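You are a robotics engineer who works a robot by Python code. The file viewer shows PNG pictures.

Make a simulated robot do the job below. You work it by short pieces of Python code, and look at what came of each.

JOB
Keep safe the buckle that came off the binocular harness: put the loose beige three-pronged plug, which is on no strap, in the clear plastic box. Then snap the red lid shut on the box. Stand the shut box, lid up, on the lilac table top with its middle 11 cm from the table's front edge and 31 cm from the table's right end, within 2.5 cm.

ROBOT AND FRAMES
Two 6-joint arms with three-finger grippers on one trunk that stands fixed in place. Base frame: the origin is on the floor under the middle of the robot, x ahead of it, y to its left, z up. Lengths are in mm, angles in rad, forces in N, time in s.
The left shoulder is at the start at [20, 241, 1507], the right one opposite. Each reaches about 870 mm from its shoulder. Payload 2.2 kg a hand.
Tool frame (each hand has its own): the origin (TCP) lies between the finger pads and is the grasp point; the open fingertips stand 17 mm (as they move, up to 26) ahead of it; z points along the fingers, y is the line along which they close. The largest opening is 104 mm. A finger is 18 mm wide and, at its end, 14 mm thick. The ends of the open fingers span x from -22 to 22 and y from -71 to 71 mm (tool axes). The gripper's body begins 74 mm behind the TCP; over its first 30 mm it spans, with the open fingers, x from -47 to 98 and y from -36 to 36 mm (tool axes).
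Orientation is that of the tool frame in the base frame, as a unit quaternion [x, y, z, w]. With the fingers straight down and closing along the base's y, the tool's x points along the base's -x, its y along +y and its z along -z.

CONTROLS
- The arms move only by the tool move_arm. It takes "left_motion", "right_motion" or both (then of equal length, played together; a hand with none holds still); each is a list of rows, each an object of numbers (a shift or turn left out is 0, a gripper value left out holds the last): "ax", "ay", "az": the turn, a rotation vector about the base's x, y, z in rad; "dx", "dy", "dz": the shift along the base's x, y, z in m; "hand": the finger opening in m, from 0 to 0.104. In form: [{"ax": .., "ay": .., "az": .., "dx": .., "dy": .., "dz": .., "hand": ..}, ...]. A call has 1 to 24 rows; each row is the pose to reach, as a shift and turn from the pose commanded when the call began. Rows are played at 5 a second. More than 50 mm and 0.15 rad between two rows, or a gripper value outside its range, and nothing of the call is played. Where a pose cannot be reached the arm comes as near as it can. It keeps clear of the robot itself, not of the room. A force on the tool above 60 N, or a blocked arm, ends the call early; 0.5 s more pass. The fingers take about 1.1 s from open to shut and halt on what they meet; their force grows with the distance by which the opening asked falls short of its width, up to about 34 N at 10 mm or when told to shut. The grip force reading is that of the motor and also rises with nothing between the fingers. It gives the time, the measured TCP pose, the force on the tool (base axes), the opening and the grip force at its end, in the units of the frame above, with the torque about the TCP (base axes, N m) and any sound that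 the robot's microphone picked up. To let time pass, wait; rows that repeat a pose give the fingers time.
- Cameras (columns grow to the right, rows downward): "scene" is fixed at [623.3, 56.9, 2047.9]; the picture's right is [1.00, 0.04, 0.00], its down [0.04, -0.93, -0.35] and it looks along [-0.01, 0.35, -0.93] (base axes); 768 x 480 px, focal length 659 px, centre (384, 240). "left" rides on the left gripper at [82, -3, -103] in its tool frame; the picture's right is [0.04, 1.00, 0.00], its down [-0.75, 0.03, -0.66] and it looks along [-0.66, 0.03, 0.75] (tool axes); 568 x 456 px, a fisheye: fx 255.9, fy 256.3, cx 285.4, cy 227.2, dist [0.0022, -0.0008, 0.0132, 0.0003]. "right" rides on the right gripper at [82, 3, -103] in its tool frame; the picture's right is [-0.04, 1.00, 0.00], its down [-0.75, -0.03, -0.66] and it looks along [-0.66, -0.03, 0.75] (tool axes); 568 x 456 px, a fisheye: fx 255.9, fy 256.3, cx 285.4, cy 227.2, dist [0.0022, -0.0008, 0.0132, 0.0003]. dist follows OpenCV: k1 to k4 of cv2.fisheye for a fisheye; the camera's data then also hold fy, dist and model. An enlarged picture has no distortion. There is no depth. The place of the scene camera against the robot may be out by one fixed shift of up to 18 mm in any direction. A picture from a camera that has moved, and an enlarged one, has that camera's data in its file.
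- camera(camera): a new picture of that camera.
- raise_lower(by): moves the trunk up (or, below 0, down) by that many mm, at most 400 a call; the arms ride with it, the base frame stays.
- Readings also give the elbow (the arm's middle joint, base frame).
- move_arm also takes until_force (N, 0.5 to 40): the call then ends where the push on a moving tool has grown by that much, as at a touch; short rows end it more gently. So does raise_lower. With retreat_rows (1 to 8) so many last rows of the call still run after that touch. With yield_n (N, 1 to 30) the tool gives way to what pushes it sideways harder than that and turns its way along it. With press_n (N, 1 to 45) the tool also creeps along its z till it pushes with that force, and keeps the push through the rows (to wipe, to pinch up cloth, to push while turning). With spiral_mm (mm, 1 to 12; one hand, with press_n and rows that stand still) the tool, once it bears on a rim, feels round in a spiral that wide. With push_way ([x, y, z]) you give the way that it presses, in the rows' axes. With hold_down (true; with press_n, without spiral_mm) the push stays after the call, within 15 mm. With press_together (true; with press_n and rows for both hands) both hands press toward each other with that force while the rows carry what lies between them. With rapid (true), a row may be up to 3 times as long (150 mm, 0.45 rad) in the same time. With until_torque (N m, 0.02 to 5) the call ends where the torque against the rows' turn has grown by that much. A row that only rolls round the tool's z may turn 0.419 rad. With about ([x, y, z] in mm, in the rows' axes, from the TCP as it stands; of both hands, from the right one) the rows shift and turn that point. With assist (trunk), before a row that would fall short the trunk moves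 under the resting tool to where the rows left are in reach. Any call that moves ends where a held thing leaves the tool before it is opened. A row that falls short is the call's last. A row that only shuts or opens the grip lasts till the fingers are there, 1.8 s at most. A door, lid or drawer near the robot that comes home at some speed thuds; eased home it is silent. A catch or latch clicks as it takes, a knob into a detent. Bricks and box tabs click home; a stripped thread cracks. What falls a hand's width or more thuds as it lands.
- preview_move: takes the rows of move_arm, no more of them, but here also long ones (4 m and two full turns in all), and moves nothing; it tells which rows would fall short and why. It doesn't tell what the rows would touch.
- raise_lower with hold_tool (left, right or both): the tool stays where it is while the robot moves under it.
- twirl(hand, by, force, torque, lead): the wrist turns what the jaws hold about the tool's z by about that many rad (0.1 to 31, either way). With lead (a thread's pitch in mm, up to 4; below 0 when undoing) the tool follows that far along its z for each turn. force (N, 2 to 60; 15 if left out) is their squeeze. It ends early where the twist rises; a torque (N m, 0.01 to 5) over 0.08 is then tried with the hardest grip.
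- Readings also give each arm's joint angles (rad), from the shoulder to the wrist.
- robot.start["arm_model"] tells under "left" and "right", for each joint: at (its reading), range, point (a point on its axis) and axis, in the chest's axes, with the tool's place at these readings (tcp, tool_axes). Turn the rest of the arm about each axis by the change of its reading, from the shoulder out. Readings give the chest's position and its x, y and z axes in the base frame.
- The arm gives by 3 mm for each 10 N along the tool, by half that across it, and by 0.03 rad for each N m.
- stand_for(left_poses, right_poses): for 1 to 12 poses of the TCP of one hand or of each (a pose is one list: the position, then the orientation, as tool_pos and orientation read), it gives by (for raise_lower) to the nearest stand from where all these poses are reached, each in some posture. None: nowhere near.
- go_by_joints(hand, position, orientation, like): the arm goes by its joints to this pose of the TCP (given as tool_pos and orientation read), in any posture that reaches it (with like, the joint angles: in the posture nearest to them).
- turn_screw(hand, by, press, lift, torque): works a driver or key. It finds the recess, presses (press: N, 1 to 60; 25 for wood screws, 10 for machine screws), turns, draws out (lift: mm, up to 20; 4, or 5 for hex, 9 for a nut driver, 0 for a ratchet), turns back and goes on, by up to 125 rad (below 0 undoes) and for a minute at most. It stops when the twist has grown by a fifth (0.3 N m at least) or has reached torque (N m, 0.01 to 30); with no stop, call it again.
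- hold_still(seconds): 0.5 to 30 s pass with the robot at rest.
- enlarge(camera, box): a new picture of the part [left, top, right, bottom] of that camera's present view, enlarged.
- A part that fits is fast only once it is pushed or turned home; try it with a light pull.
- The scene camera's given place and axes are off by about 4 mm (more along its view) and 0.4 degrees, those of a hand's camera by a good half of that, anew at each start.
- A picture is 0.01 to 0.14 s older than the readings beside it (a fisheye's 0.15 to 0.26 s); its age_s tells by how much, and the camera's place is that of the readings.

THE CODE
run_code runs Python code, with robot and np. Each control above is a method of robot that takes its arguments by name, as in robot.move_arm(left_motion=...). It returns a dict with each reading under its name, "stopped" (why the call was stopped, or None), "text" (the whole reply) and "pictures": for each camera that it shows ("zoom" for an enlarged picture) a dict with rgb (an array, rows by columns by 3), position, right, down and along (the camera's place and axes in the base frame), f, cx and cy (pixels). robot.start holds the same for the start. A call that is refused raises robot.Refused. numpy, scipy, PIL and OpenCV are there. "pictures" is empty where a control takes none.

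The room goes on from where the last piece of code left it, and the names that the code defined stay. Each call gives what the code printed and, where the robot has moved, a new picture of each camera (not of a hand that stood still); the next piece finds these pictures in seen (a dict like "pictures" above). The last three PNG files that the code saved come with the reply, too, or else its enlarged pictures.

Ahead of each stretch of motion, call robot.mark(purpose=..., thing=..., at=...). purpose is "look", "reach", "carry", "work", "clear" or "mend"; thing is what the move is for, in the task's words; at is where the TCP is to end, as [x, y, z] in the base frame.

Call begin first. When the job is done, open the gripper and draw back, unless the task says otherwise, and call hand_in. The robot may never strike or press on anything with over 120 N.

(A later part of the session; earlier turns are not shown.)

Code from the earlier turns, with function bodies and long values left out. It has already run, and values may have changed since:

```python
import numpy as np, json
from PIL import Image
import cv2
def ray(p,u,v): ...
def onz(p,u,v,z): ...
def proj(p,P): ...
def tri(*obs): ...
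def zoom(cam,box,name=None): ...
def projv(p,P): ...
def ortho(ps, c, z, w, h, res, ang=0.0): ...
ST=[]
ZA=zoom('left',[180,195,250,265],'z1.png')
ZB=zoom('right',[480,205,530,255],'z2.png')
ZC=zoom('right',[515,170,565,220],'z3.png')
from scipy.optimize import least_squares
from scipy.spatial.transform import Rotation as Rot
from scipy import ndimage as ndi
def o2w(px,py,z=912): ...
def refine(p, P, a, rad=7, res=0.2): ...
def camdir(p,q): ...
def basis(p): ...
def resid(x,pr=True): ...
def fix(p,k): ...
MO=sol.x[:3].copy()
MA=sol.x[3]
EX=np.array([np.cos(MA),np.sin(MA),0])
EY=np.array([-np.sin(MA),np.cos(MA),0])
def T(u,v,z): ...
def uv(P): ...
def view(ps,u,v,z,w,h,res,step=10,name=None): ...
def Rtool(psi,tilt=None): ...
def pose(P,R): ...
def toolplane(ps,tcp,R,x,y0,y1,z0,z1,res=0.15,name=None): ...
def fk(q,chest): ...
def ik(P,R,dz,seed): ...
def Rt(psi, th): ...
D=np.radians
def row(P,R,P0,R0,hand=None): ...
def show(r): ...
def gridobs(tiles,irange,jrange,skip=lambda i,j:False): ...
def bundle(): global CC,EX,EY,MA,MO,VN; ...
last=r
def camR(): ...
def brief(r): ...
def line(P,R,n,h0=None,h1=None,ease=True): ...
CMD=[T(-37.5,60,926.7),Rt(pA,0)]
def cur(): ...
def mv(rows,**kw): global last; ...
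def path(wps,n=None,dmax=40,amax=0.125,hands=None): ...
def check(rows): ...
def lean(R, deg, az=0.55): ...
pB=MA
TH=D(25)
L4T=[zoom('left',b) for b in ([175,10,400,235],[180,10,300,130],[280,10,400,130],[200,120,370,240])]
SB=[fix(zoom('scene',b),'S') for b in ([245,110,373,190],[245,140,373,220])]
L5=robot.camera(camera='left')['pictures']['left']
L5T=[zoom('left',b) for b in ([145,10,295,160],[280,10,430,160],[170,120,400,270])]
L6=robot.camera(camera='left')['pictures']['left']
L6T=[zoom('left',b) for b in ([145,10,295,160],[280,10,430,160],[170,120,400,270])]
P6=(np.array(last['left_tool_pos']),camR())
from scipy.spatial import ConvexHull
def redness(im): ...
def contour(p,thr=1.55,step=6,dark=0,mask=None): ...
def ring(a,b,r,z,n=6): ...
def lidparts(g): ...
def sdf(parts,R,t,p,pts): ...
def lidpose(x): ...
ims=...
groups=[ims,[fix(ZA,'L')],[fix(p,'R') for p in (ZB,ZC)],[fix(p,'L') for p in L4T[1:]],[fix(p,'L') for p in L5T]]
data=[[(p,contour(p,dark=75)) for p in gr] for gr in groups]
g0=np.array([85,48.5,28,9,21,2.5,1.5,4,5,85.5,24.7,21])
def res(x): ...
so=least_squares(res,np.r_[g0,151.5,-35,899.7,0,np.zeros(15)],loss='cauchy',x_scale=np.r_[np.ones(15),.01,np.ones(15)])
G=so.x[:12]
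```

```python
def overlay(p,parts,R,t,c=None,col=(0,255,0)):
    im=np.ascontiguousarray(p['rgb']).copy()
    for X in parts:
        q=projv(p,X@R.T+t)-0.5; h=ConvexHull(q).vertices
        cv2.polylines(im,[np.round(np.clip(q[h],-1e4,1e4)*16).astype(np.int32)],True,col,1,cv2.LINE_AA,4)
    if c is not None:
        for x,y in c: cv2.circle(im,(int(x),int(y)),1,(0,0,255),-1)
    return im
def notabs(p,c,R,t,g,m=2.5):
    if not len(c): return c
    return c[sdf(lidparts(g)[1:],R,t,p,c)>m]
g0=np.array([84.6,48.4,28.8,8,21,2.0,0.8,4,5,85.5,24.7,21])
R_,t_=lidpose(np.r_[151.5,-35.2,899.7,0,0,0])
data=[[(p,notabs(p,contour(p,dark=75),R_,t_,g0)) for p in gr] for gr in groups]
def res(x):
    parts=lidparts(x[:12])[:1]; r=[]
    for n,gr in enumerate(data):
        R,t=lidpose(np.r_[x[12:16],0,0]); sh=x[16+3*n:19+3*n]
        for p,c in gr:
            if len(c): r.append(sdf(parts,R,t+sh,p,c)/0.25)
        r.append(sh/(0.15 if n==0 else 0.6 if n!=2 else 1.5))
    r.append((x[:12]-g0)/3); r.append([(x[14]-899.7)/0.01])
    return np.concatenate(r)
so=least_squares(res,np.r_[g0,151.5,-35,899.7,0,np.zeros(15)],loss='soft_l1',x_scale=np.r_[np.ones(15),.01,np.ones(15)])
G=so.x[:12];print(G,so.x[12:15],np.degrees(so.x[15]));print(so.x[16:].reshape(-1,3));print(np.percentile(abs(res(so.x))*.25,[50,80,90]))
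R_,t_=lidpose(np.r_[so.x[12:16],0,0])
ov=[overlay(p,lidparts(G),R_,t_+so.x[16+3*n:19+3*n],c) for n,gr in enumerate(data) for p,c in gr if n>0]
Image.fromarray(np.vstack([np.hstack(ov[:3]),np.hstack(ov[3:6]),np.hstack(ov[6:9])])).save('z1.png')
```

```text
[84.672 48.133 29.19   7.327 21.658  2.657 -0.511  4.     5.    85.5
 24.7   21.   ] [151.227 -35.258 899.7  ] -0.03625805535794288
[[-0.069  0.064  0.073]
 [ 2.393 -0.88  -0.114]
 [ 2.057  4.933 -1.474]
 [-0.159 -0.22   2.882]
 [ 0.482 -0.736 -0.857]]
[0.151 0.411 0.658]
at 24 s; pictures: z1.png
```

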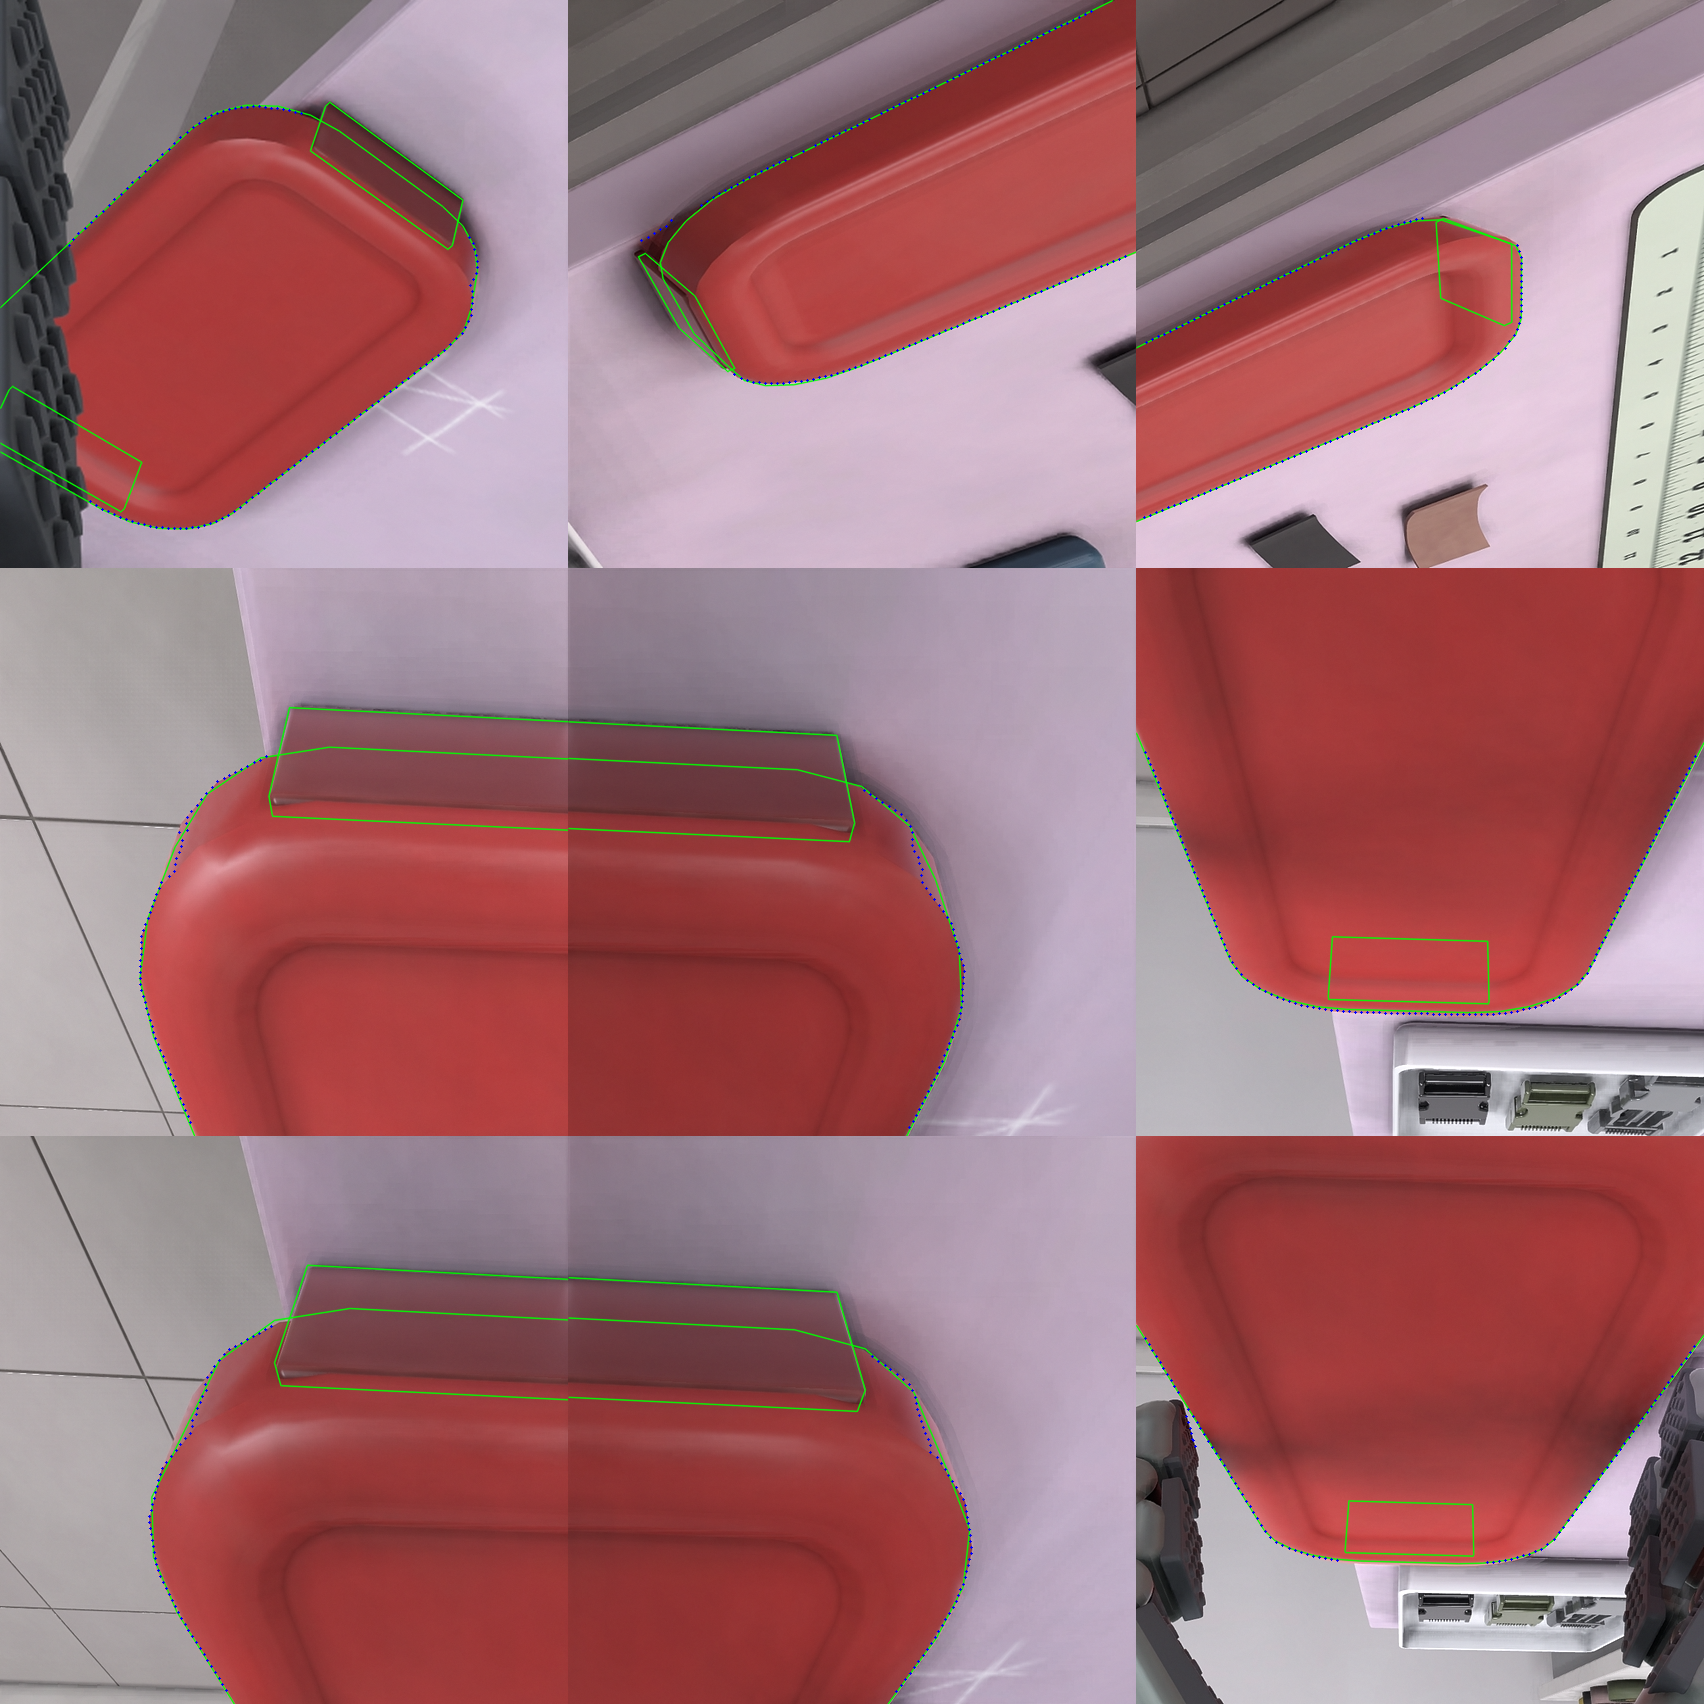

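```python
def fitlid(ps,x0,dark=75,name=None):
    R_,t_=lidpose(x0); x=np.array(x0,float)
    for it in range(2):
        R_,t_=lidpose(x)
        dat=[(p,notabs(p,contour(p,dark=dark),R_,t_,G)) for p in ps]
        if it: dat=[(p,c[abs(sdf(lidparts(G)[:1],R_,t_,p,c))<1.0] if len(c) else c) for p,c in dat]
        def res(x):
            R,t=lidpose(x); return np.concatenate([sdf(lidparts(G)[:1],R,t,p,c)/0.15 for p,c in dat if len(c)])
        so=least_squares(res,x,loss='soft_l1',x_scale=[1,1,1,.01,.01,.01]); x=so.x
    print('lid uvz',x[:3],'yaw,roll,pitch',np.degrees(x[3:]),'res',np.percentile(abs(res(x))*.15,[50,90]),len(so.fun))
    if name:
        R_,t_=lidpose(x); Image.fromarray(np.hstack([overlay(p,lidparts(G),R_,t_,c) for p,c in dat])).save(name)
    return x
x0=np.r_[151.5,-35,900,0,0,0]
xa=fitlid([fix(p,'L') for p in L4T[1:]],x0)
xb=fitlid([fix(p,'L') for p in L5T],x0)
x6=fitlid([fix(p,'L') for p in L6T],x0,name='z1.png')
Rl,tl=lidpose(x6)
INH=(P6[1].inv().apply(tl-P6[0]),P6[1].inv()*Rot.from_matrix(Rl));print(INH[0],INH[1].as_matrix())
def tool_for(t,R): # tool pose that puts the lid's frame at t,R
    Rt_=R*INH[1].inv(); return np.array(t)-Rt_.apply(INH[0]),Rt_
def LR(yaw): return Rot.from_rotvec([0,0,MA+yaw])
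BU,BV=-257.3,70.4
wps=[tool_for(T(145,-34,935),LR(D(2))),tool_for(T(70,-15,980),LR(D(20))),tool_for(T(-100,35,998),LR(D(62))),tool_for(T(-225,66,995),LR(D(87))),tool_for(T(BU,BV,982),LR(D(90)))]
rows=path(wps);check(rows)
```

```text
lid uvz [151.325 -35.476 902.468] yaw,roll,pitch [ 0.002  0.185 -0.339] res [0.116 0.519] 207
lid uvz [152.066 -35.389 898.847] yaw,roll,pitch [ 0.022 -0.151 -0.083] res [0.122 0.627] 196
lid uvz [151.185 -33.65  901.051] yaw,roll,pitch [ 0.135 -0.184 -0.09 ] res [0.121 0.639] 173
[11.68  -0.243 25.391] [[-0.908  0.006 -0.419]
 [ 0.004  1.     0.004]
 [ 0.419  0.002 -0.908]]
[150.  -34.4 946.9] [ 0.93  0.14  0.    1.02  0.41 -1.62 -0.79] 0.0 None
[135.6 -32.2 975.5] [ 0.93  0.16  0.    1.13  0.41 -1.7  -0.7 ] 0.0 None
[107. -25. 995.] [ 0.89  0.21  0.    1.26  0.42 -1.76 -0.57] 0.0 None
[  78.4  -17.2 1005.9] [ 0.85  0.26  0.    1.36  0.44 -1.79 -0.45] 0.0 None
[  50.4   -9.4 1011.7] [ 0.81  0.31  0.    1.44  0.45 -1.81 -0.33] 0.0 None
[  23.2   -1.5 1016.2] [ 0.78  0.37  0.    1.5   0.46 -1.83 -0.22] 0.0 None
[  -3.7    6.6 1019.9] [ 0.75  0.43  0.    1.55  0.47 -1.83 -0.1 ] 0.0 None
[ -30.8   14.9 1022.8] [ 0.72  0.49  0.    1.6   0.48 -1.84  0.01] 0.0 None
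[ -58.6   23.3 1024.8] [ 0.69  0.55  0.    1.63  0.5  -1.84  0.13] 0.0 None
[ -87.9   31.7 1025.8] [ 0.65  0.62  0.    1.65  0.52 -1.83  0.24] 0.0 None
[-118.5   40.  1025.9] [ 0.61  0.7   0.    1.67  0.55 -1.82  0.36] 0.0 None
[-148.6   48.2 1025.6] [ 0.58  0.77  0.    1.68  0.58 -1.81  0.47] 0.0 None
[-181.    56.5 1024.8] [ 0.53  0.86  0.    1.68  0.62 -1.79  0.59] 0.0 None
[-218.3   64.7 1023.3] [ 0.47  0.96  0.    1.67  0.69 -1.74  0.7 ] 0.0 None
[-245.5   69.  1016. ] [ 0.38  1.06  0.    1.66  0.77 -1.66  0.77] 0.0 None
[-257.4   70.4 1009.9] [ 0.34  1.11  0.    1.66  0.8  -1.62  0.8 ] 0.0 None
every row is in reach
at 24 s; pictures: scene, z1.png
```

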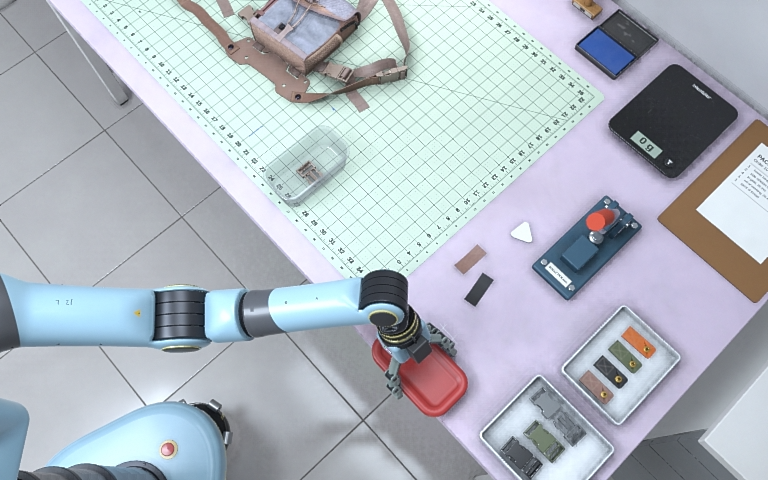

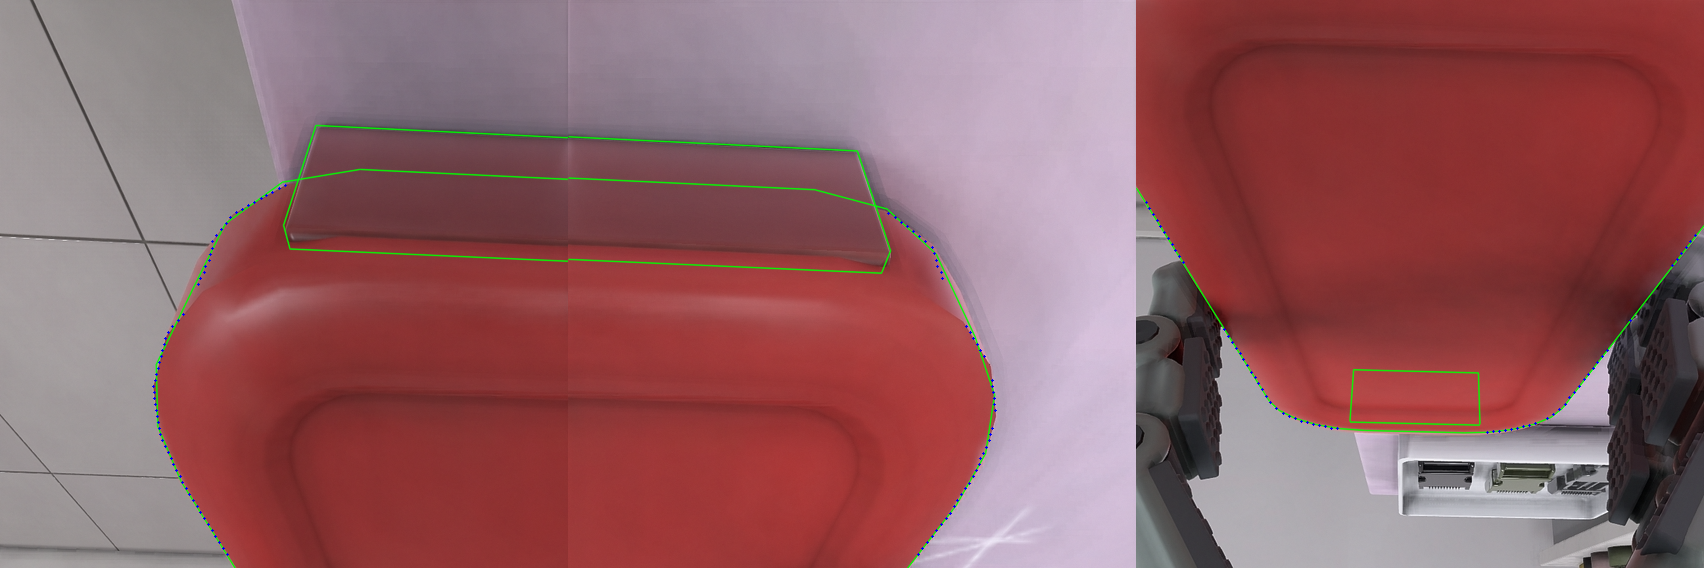

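```python
wps=[tool_for(T(145,-34,935),LR(D(2))),tool_for(T(70,-15,975),LR(D(20))),tool_for(T(-100,35,992),LR(D(62))),tool_for(T(-225,66,988),LR(D(87))),tool_for(T(BU,BV,974),LR(D(90)))]
rows=path(wps,dmax=36);rows.append(dict(rows[-1]))
robot.mark(purpose='carry',thing='red lid onto the clear plastic box',at=[float(x) for x in tool_for(T(BU,BV,945),LR(D(90)))[0]])
mv(rows);
```

```text
t 27.7 stopped None uvz [-258.6   69.6 1000.4] q [-0.372, 0.903, 0.083, 0.196] F [-0.7, 0.2, 0.5] M [0.01, 0.03, -0.04] open 98.0 grip 32.8 J [0.307, 1.11, 0.0, 1.663, 0.808, -1.595, 0.813] chest [10.2, 0.3, 1248.9]
   >> left joints allow a turn about the tool's z of: [3.665, -2.094]
   cmd [-257.4   70.4 1001.9] rot err [-0.13  0.13 -0.  ]
at 28 s; pictures: scene, left
```

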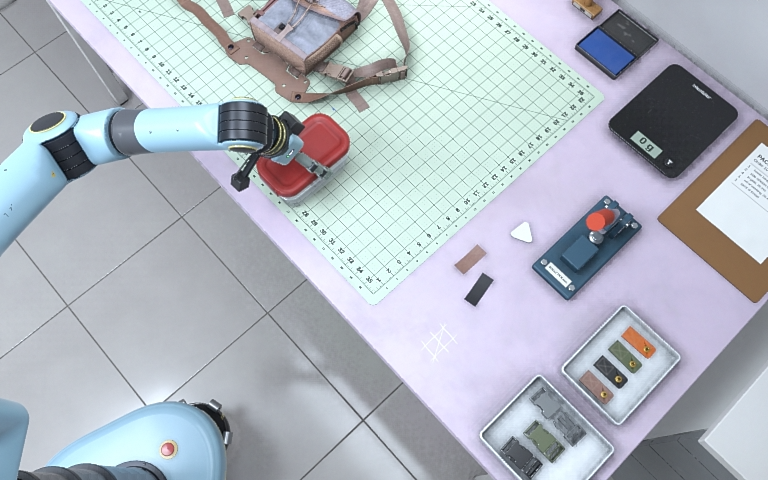

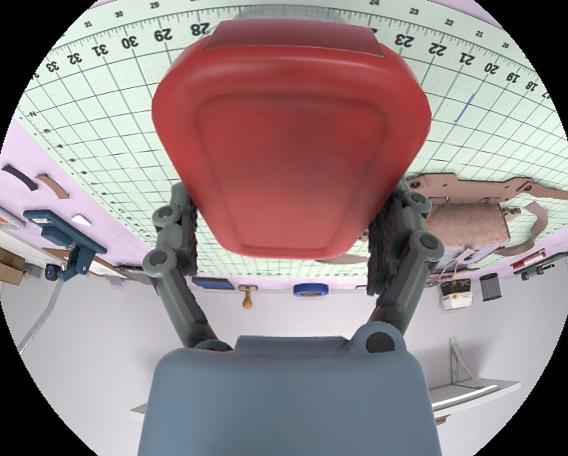

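```python
def pnp(p,o):
    # correction (camera axes) that makes the fixed camera p agree with the mat
    ij=np.array([[i,j] for i,j,c in o],float);c=np.array([c/np.linalg.norm(c) for i,j,c in o]);B=basis(p)
    X=np.array([T(25.4*i,25.4*j,MO[2]) for i,j in ij])
    def res(d):
        pos=p['position']+B.T@d[:3]; B2=B@Rot.from_rotvec(B.T@d[3:]).as_matrix().T
        v=(X-pos)@B2.T; v/=np.linalg.norm(v,axis=1)[:,None]
        return np.r_[((v-c)/0.0005).ravel(),d[:3]/2,d[3:]/0.004]
    so=least_squares(res,np.zeros(6),loss='soft_l1',x_scale=[1,1,1,.002,.002,.002]);d=so.x
    print('pnp n',len(o),'shift uvz',np.round([(B.T@d[:3])@EX,(B.T@d[:3])@EY,(B.T@d[:3])[2]],2),'rot',np.degrees(d[3:]),'res',np.median(abs(so.fun)))
    def ap(q):
        q=dict(q);q['position']=p['position']+B.T@d[:3];q['right'],q['down'],q['along']=B@Rot.from_rotvec(B.T@d[3:]).as_matrix().T;return q
    return ap
def handviews():
    L=robot.camera(camera='left')['pictures']['left']
    lid=[fix(zoom('left',b),'L') for b in ([145,10,295,160],[280,10,435,165],[170,120,400,270])]
    mat=[fix(zoom('left',b),'L') for b in ([50,30,180,160],[70,120,190,230],[410,40,530,180])]
    return fix(L,'L'),lid,mat
L7,lid7,mat7=handviews()
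o7,offs=gridobs(mat7,range(-19,0),range(1,12),lambda i,j:(-13<=i<=-8));print(np.round(offs[::4],1))
ap=pnp(L7,o7)
x7=fitlid([ap(p) for p in lid7],np.r_[BU,BV,974,np.pi/2,0,0],name='z1.png')
x7r=fitlid(lid7,np.r_[BU,BV,974,np.pi/2,0,0])
SL=[fix(zoom('scene',b),'S') for b in ([260,105,388,185],[240,140,368,220])]
R_,t_=lidpose(x7)
Image.fromarray(np.vstack([overlay(p,lidparts(G),R_,t_) for p in SL])).save('z2.png')
zoom('left',[210,0,380,70],'z3.png');
```

```text
[[-19.    1.   -1.   -1.3]
 [-19.    5.   -1.7  -0.6]
 [-18.    4.   -1.4  -0.7]
 [-17.    3.   -1.2  -0.8]
 [-16.    2.   -0.2  -0.8]
 [-15.    1.   -0.9  -0.9]
 [ -6.    1.    1.   -0. ]
 [ -5.    3.    1.4   0.8]
 [ -5.    7.    1.3   2.5]
 [ -4.    4.    1.9   1.4]
 [ -4.    8.    1.9   3.1]
 [ -3.    3.    2.1   1. ]
 [ -3.    7.    2.1   2.9]
 [ -2.    2.    2.9   0.8]
 [ -2.    6.    2.9   2.5]
 [ -2.   10.    3.    4.6]
 [ -1.    4.    3.3   1.8]
 [ -1.    8.    3.3   3.7]]
pnp n 72 shift uvz [ 0.47  1.45 -1.26] rot [ 0.134 -0.039  0.243] res 0.21975326588064004
lid uvz [-258.791   69.573  973.044] yaw,roll,pitch [90.413  1.311  0.254] res [0.094 0.467] 146
Traceback (most recent call last):
  File "code34", line 24, in <module>
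    x7r=fitlid(lid7,np.r_[BU,BV,974,np.pi/2,0,0])
  File "code32", line 10, in fitlid
    so=least_squares(res,x,loss='soft_l1',x_scale=[1,1,1,.01,.01,.01]); x=so.x
  File "code32", line 9, in res
    R,t=lidpose(x); return np.concatenate([sdf(lidparts(G)[:1],R,t,p,c)/0.15 for p,c in dat if len(c)])
                                           ~~~^^^^^^^^^^^^^^^^^^^^^^^^^
  File "code30", line 37, in sdf
    q=projv(p,X@R.T+t); h=ConvexHull(q).equations
                          ~~~~~~~~~~^^^
scipy.spatial._qhull.QhullError: QH6421 qhull internal error (qh_maxsimplex): qh.MAXwidth required for qh_maxsimplex.  Used to estimate determinate

While executing:  | qhull i Qt
Options selected for Qhull 2020.2.r 2020/08/31:
  run-id 1067309026  incidence  Qtriangulate  _pre-merge  _zero-centrum
  _max-width  0  Error-roundoff 8.6e-12  _one-merge 4.3e-11
  _near-inside 2.1e-10  Visible-distance 1.7e-11  U-max-coplanar 1.7e-11
  Width-outside 3.4e-11  _wide-facet 1e-10  _maxoutside 5.1e-11

A Qhull internal error has occurred.  Please send the input and output to
qhull_bug@qhull.org. If you can duplicate the error with logging ('T4z'), please
include the log file.
at 28 s; pictures: z1.png
```

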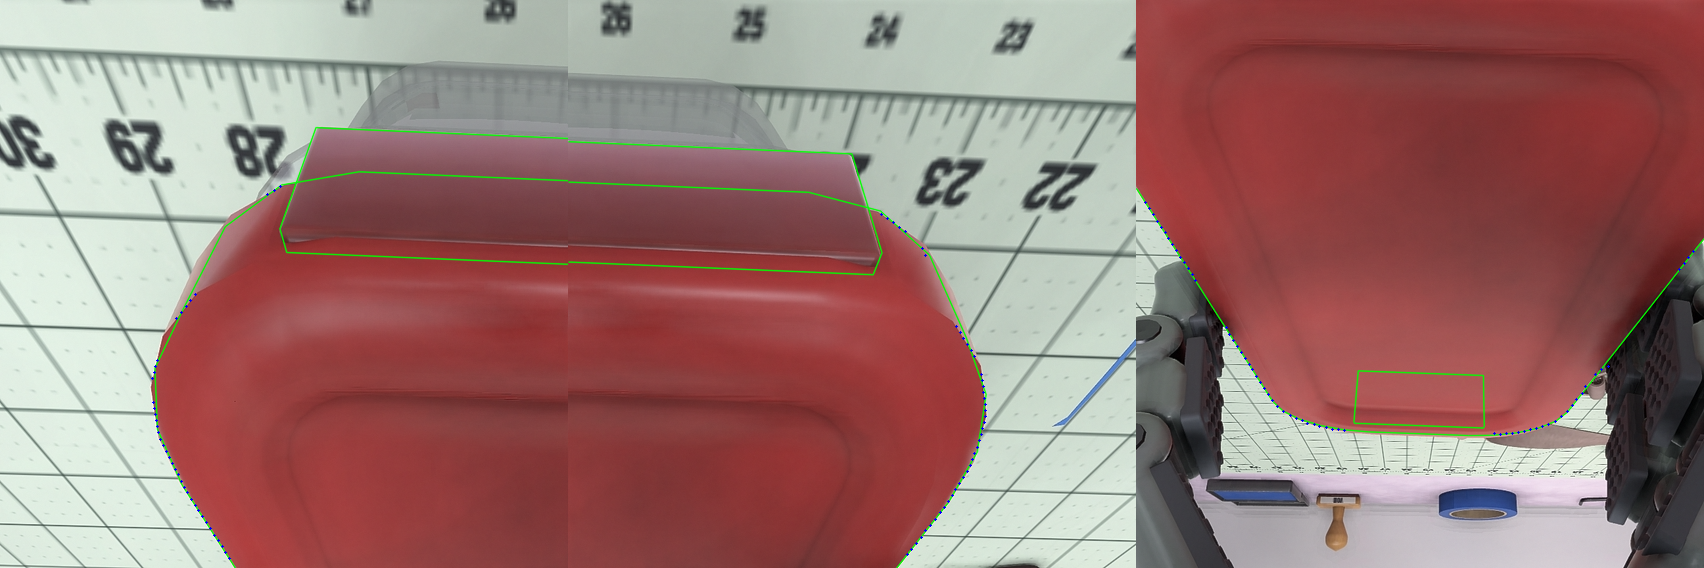

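```python
def edgepts(p,parts,R,t,chan,half=7,step=8,mind=12,excl=None,brmin=0):
    # sample the projected outline and find the strongest step along its normal
    q=projv(p,parts@R.T+t); h=ConvexHull(q).vertices; poly=q[h]; hh,ww=p['rgb'].shape[:2]
    im=p['rgb'].astype(float); g=cv2.GaussianBlur(chan(im),(0,0),0.8); br=im.mean(-1); out=[]
    for a,b in zip(poly,np.roll(poly,-1,0)):
        Lg=np.linalg.norm(b-a); d=(b-a)/Lg; n=np.array([d[1],-d[0]])
        if n@(a-poly.mean(0))<0: n=-n
        for s_ in np.arange(step/2,Lg,step):
            c=a+d*s_
            if not(half+3<c[0]<ww-half-3 and half+3<c[1]<hh-half-3): continue
            sv=np.arange(-half,half+.01,.25); xy=c-0.5+sv[:,None]*n
            pr=ndi.map_coordinates(g,[xy[:,1],xy[:,0]],order=1); gr=pr[:-8]-pr[8:]; k=gr.argmax()
            if gr[k]<mind or k<2 or k>len(gr)-3: continue
            if ndi.map_coordinates(br,[xy[-1:,1],xy[-1:,0]],order=1)[0]<brmin: continue
            lo=max(k-4,0);w=np.clip(gr[lo:k+5]-0.6*gr[k],0,None); kk=np.arange(lo,lo+len(w))@w/w.sum()
            out.append(c+(sv[0]+(kk+4)*.25)*n)
    return np.array(out).reshape(-1,2)
rg=lambda im:im[...,0]-im[...,1]*1.5
def fitlid2(ps,x0,name=None,free=6):
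    x=np.array(x0,float); xs=x.copy()
    for it,half in enumerate((14,8,6)):
        R_,t_=lidpose(x)
        dat=[(p,notabs(p,edgepts(p,lidparts(G)[0],R_,t_,rg,half=half,mind=25,brmin=125),R_,t_,G)) for p in ps]
        def res(d):
            R,t=lidpose(xs+d); return np.concatenate([sdf(lidparts(G)[:1],R,t,p,c)/0.2 for p,c in dat if len(c)]+[d/np.array([10,10,10,.1,.1,.1])])
        so=least_squares(res,x-xs+1e-3*np.array([1,1,1,.01,.01,.01]),loss='soft_l1',x_scale=[1,1,1,.01,.01,.01],max_nfev=60,bounds=(-np.array([30,30,30,.3,.3,.3]),np.array([30,30,30,.3,.3,.3]))); x=xs+so.x
    print('lid uvz',x[:3],'yaw,roll,pitch',np.degrees(x[3:]),'res',np.percentile(abs(so.fun)*.2,[50,90]),[len(c) for p,c in dat])
    if name:
        R_,t_=lidpose(x); Image.fromarray(np.hstack([cv2.resize(o,(o.shape[1]*568//o.shape[0],568)) for o in [overlay(p,lidparts(G),R_,t_,c) for p,c in dat]])).save(name)
    return x
SL=[fix(zoom('scene',b),'S') for b in ([240,105,400,205],)]
x7a=fitlid2([ap(p) for p in lid7],x7)
x7s=fitlid2(SL,x7,name='z1.png')
x7j=fitlid2([ap(p) for p in lid7]+SL,x7,name='z2.png')
x4=fitlid2([fix(p,'L') for p in L4T[1:]],xa)
x4s=fitlid2(ims,np.r_[151.2,-35.2,899.7,0,0,0])
zoom('left',[210,0,380,70],'z3.png');
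```

```text
lid uvz [-258.822   69.266  973.271] yaw,roll,pitch [90.479  1.417  0.009] res [0.208 0.684] [48, 48, 52]
lid uvz [-260.505   69.352  970.64 ] yaw,roll,pitch [90.662  1.619  0.805] res [0.072 0.31 ] [77]
lid uvz [-258.914   69.213  973.244] yaw,roll,pitch [90.55   1.048  0.117] res [0.174 0.586] [49, 45, 52, 74]
lid uvz [151.196 -35.49  902.669] yaw,roll,pitch [-0.005  0.135 -0.41 ] res [0.166 0.434] [53, 27, 91]
lid uvz [151.935 -36.683 903.859] yaw,roll,pitch [-0.401 -3.028 -2.051] res [0.064 0.338] [110, 50, 24]
at 28 s; pictures: z1.png, z3.png
```

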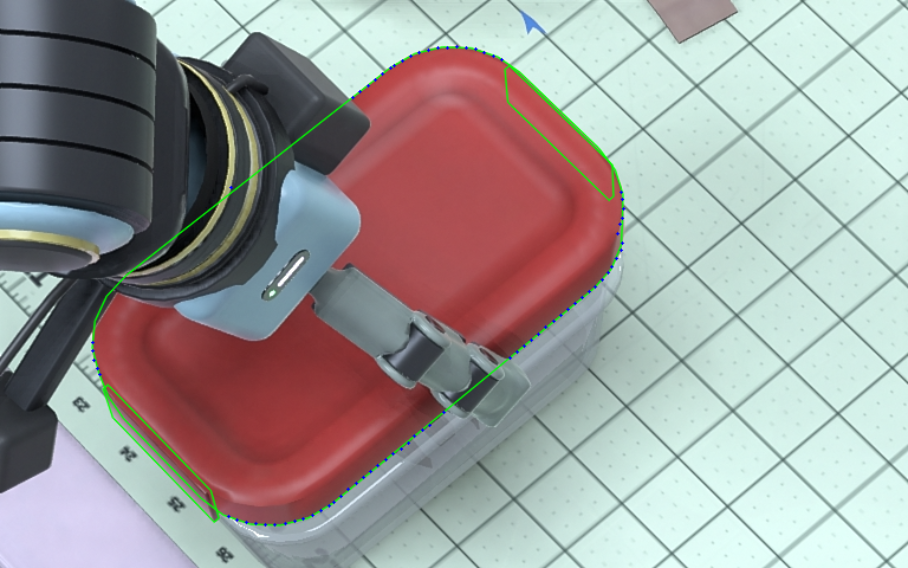

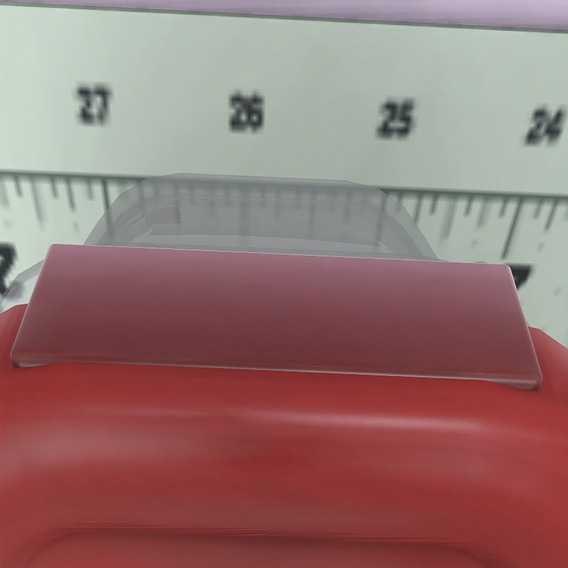

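```python
im=np.array(ortho(SB,T(-257,70,960),960,130,190,0.1,MA)).astype(float).mean(-1)
def edge_u(v0,u0):
    y=int(950-(v0-70)/0.1); pr=np.median(im[y-40:y+40],axis=0); g=np.abs(ndi.gaussian_filter1d(pr,2,order=1)); c=int(650+(u0+257)/0.1)
    k=c-12+g[c-12:c+12].argmax(); return -257+(k-650)*0.1
for v0 in (22,48,98,118): print(v0,[round(edge_u(v0,u0),2) for u0 in (-303.2,-296.5,-218.3,-211.8)])
Rl,tl=lidpose(np.r_[-258.9,69.2,973.2,D(90.5),D(1.2),D(0.1)])
INHC=(CMD[1].inv().apply(tl-CMD[0]),CMD[1].inv()*Rot.from_matrix(Rl))   # lid relative to the commanded pose
INH=INHC
print([np.round(uv(tool_for(T(BU,BV,z),LR(D(90)))[0]),1) for z in (966,945)])
```

```text
22 [np.float64(-303.4), np.float64(-296.5), np.float64(-218.1), np.float64(-211.9)]
48 [np.float64(-303.4), np.float64(-296.5), np.float64(-217.9), np.float64(-212.9)]
98 [np.float64(-303.4), np.float64(-296.5), np.float64(-218.8), np.float64(-211.2)]
118 [np.float64(-303.4), np.float64(-296.5), np.float64(-218.8), np.float64(-211.2)]
[array([-256.4,   71.5,  994.8]), array([-256.4,   71.5,  973.8])]
at 28 s; pictures: none, as the robot has not moved
```

```python
P0,R0_=cur()
rows=[row(*tool_for(T(BU,BV,z),LR(D(90))),P0,R0_) for z in (969,965,961,957,953,949,945,941)]
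mv(rows,until_force=5);
```

```text
t 29.7 stopped stopped in row 8 (left hand): the force on the tool changed by as much as was asked; the commanded pose now lies on the row's line, as far along as the tool got uvz [-256.4   70.4  975.5] q [-0.369, 0.905, 0.075, 0.199] F [0.5, 0.6, -1.3] M [-0.01, 0.04, -0.01] open 98.0 grip 32.3 J [0.274, 1.087, 0.0, 1.639, 0.798, -1.534, 0.801] chest [10.2, 0.1, 1248.9]
   >> left joints allow a turn about the tool's z of: [3.665, -2.094]
   >> stopped in row 8 (left hand): the force on the tool changed by as much as was asked; the commanded pose now lies on the row's line, as far along as the tool got
   cmd [-256.4   70.4  975.5] rot err [0. 0. 0.]
at 30 s; pictures: scene, left
```

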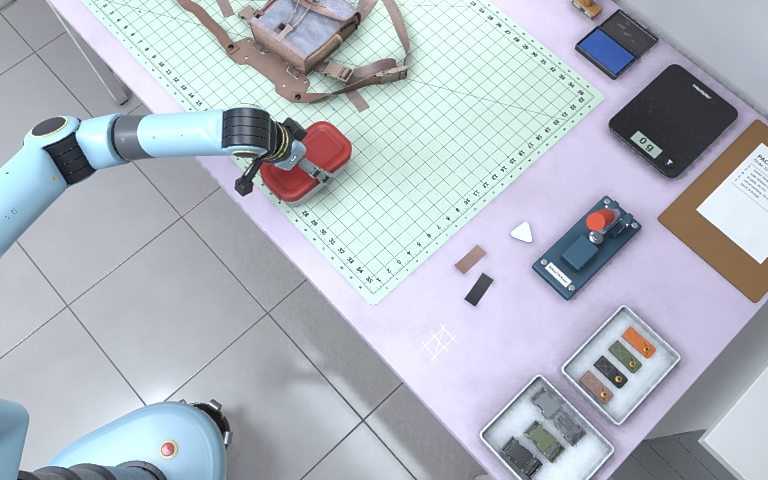

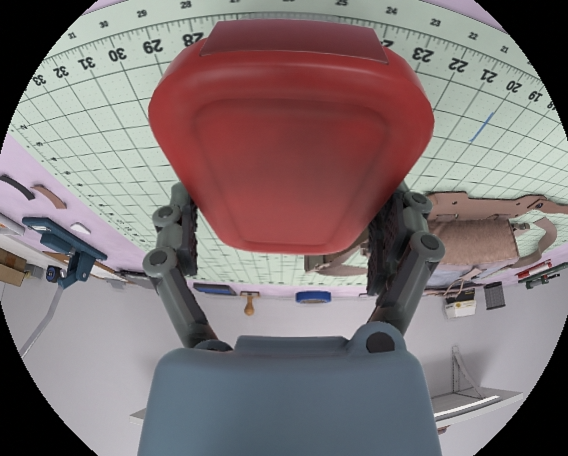

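```python
def measure(x0,name='z1.png'):
    L,lid,mat=handviews()
    o,offs=gridobs(mat,range(-19,0),range(1,12),lambda i,j:(-13<=i<=-8))
    ap=pnp(L,o)
    SL=[fix(zoom('scene',b),'S') for b in ([245,112,389,212],)]
    x=fitlid([ap(p) for p in lid],x0)
    x=fitlid2([ap(p) for p in lid]+SL,x,name=name)
    return x
x8=measure(np.r_[BU,BV,947,np.pi/2,0,0])
zoom('scene',[255,140,355,215],'z2.png');zoom('scene',[290,115,370,185],'z3.png');
```

```text
pnp n 66 shift uvz [ 0.18  1.49 -0.34] rot [-0.106  0.04   0.183] res 0.20419401444549123
lid uvz [-257.267   70.978  949.7  ] yaw,roll,pitch [90.314  0.543  2.92 ] res [0.125 0.62 ] 121
lid uvz [-257.15    70.435  949.816] yaw,roll,pitch [90.15   0.392  2.846] res [0.178 0.749] [39, 38, 38, 70]
at 30 s; pictures: z2.png, z3.png
```

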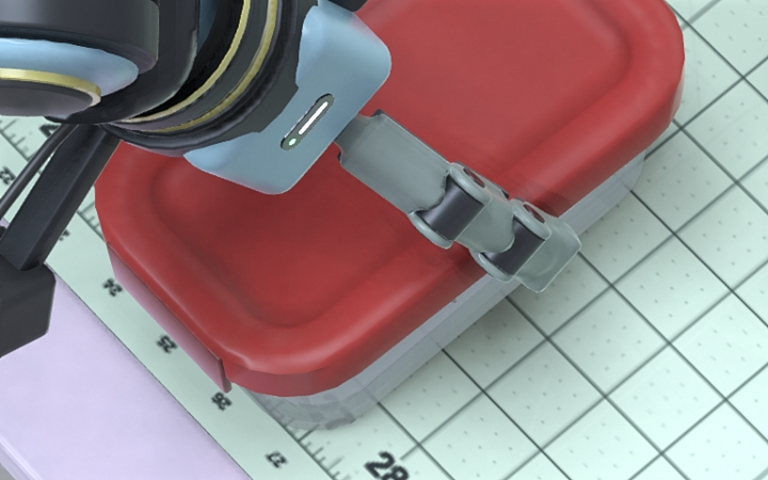

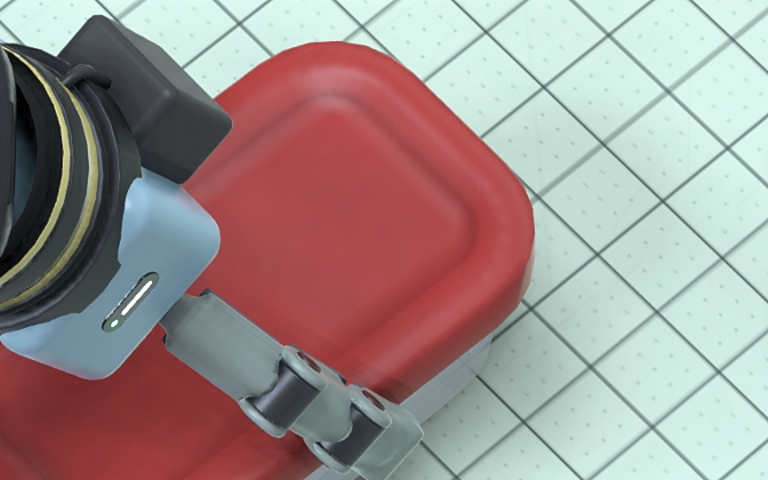

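```python
SB2=[fix(zoom('scene',b),'S') for b in ([245,110,373,190],[245,140,373,220])]
a=view(SB,-250,72,905,110,190,0.2);b=view(SB2,-250,72,905,110,190,0.2)
Image.fromarray(np.hstack([np.array(a),np.array(b)])).save('z1.png')
zoom('left',[200,0,400,100],'z2.png');
```

```text
at 30 s; pictures: z1.png, z2.png
```

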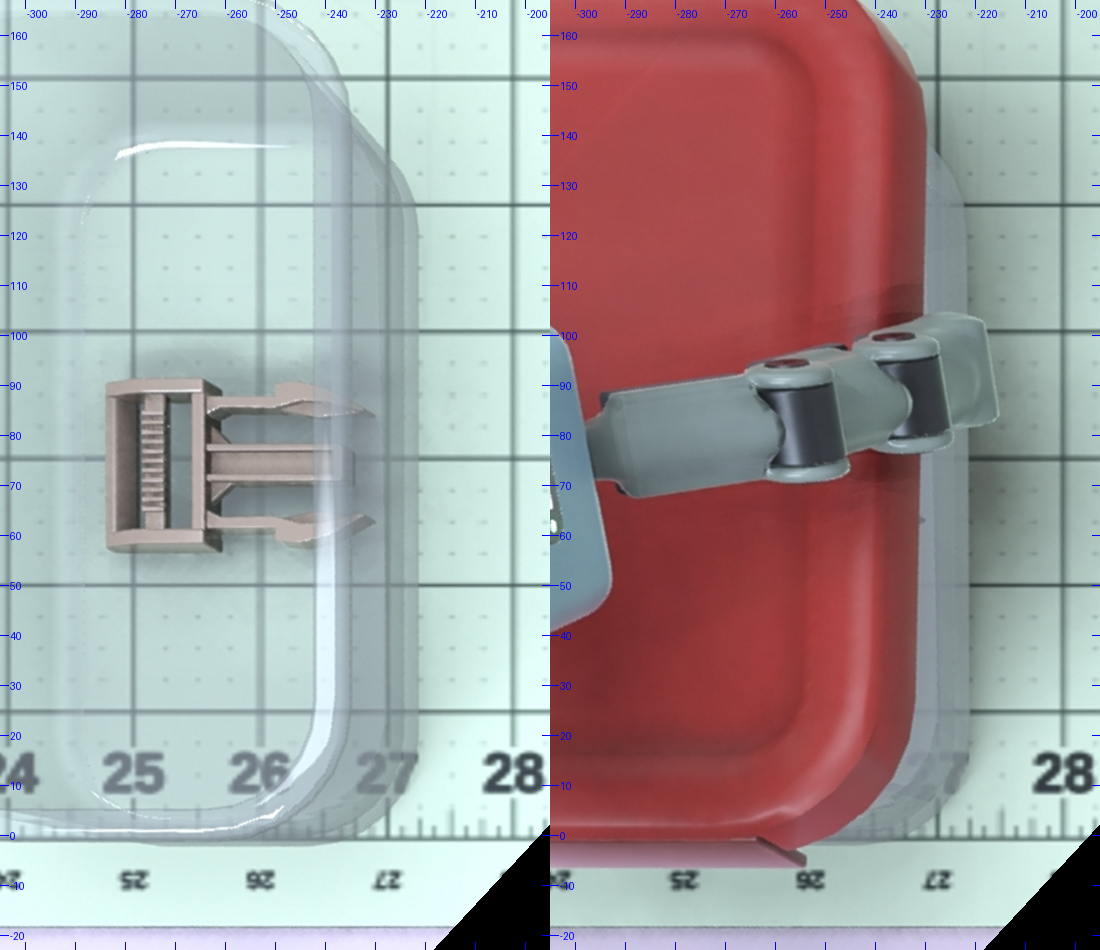

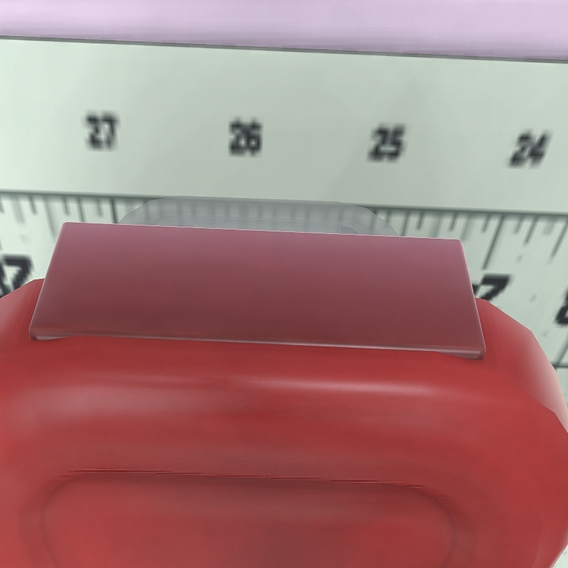

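```python
Rl,tl=lidpose(x8)
INH=(CMD[1].inv().apply(tl-CMD[0]),CMD[1].inv()*Rot.from_matrix(Rl))
def lid_at(v,z,pitch,u=BU,roll=0.0,yaw=90):
    R,t=lidpose(np.r_[u,v,z,D(yaw),D(roll),D(pitch)]); return tool_for(t,Rot.from_matrix(R))
P0,R0_=cur()
rows=[row(*lid_at(*a),P0,R0_) for a in ((69.5,950,2.85),(68.6,950,2.85),(68.6,948.6,1.9),(68.8,947.2,0.95),(69.0,945.8,0),(69.2,944,0),(69.2,942,0),(69.2,940,0))]
robot.mark(purpose='work',thing='seat the red lid on the box',at=[float(x) for x in lid_at(69.2,940,0)[0]])
mv(rows,until_force=7)
```

```text
t 32.1 stopped stopped in row 8 (left hand): the force on the tool changed by as much as was asked; the commanded pose now lies on the row's line, as far along as the tool got uvz [-256.2   68.7  972.7] q [-0.369, 0.898, 0.079, 0.225] F [0.7, 0.5, 1.6] M [-0.03, -0.06, 0.0] open 98.0 grip 32.6 J [0.195, 1.129, 0.0, 1.686, 0.796, -1.445, 0.869] chest [10.0, 0.1, 1248.9]
   >> left joints allow a turn about the tool's z of: [3.84, -2.094]
   >> stopped in row 8 (left hand): the force on the tool changed by as much as was asked; the commanded pose now lies on the row's line, as far along as the tool got
   cmd [-256.2   68.7  972.7] rot err [0. 0. 0.]
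at 32 s; pictures: scene, left
```

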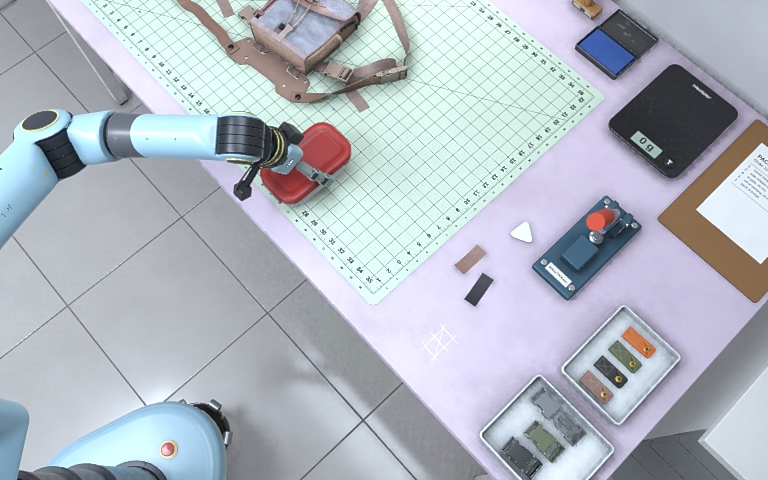

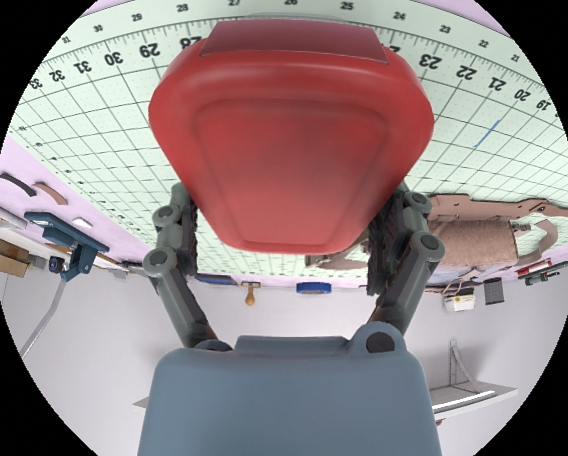

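```python
x9=measure(np.r_[BU,69,946,np.pi/2,0,0])
SB2=[fix(zoom('scene',b),'S') for b in ([245,110,373,190],[245,140,373,220])]
a=view(SB,-250,72,905,110,190,0.2);b=view(SB2,-250,72,905,110,190,0.2)
Image.fromarray(np.hstack([np.array(a),np.array(b)])).save('z2.png')
```

```text
pnp n 58 shift uvz [-1.05  1.07 -1.29] rot [0.088 0.07  0.167] res 0.2048024100121948
lid uvz [-256.453   69.512  944.814] yaw,roll,pitch [90.118 -0.104  0.079] res [0.123 0.595] 131
lid uvz [-256.57    69.222  945.082] yaw,roll,pitch [90.212 -0.277 -0.117] res [0.185 0.628] [40, 39, 41, 75]
at 32 s; pictures: z2.png
```

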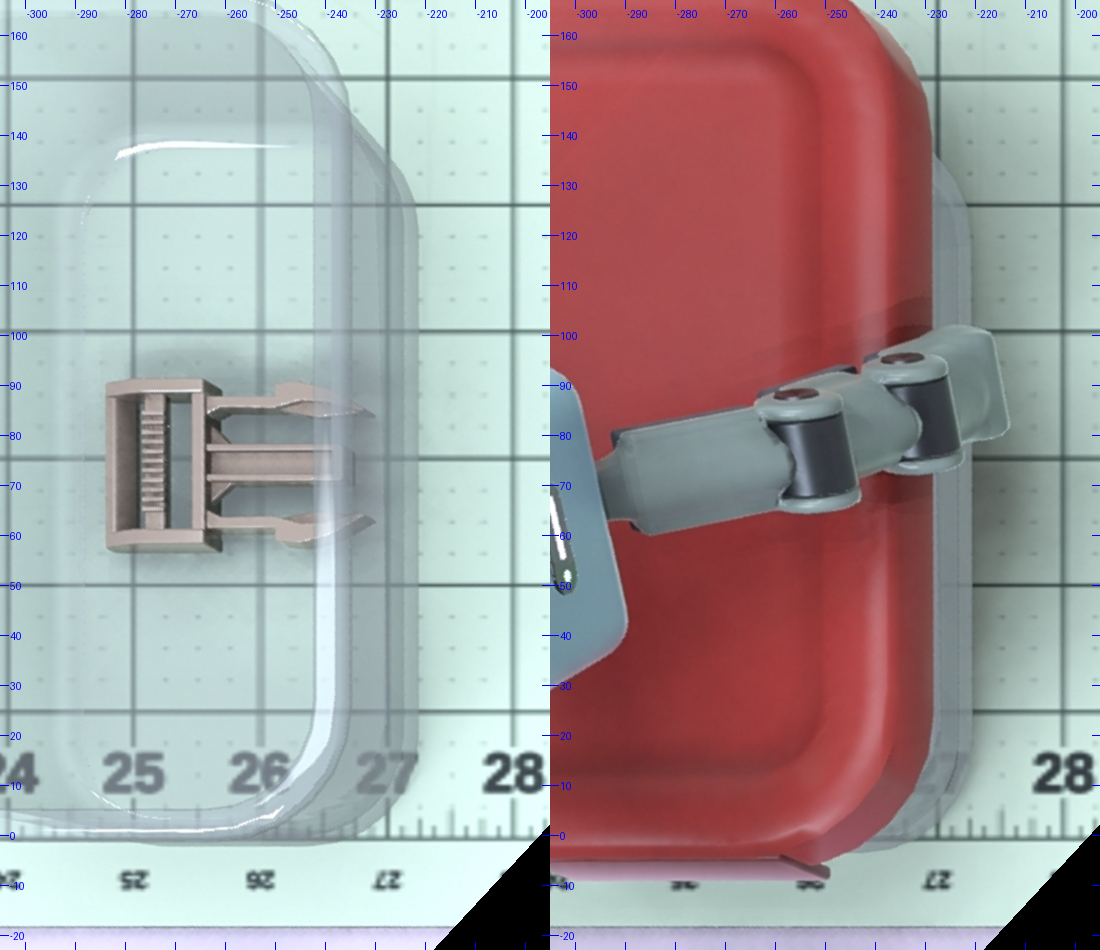

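```python
robot.mark(purpose='work',thing='press the red lid shut on the box',at=[float(x) for x in CMD[0]-[0,0,5]])
mv([{'dx':0.0}]*6,press_n=32,push_way=[0,0,-1]);
```

```text
t 33.5 stopped None uvz [-257.3   68.   968. ] q [-0.369, 0.898, 0.087, 0.224] F [5.9, 2.3, 30.0] M [0.12, 0.57, 0.16] open 100.8 grip 30.5 J [0.208, 1.101, 0.0, 1.674, 0.761, -1.461, 0.853] chest [7.7, -1.0, 1247.9]
   >> left joints allow a turn about the tool's z of: [3.84, -2.094]
   >> heard: snap
   cmd [-257.3   68.   968. ] rot err [0. 0. 0.]
at 34 s; pictures: scene, left
```

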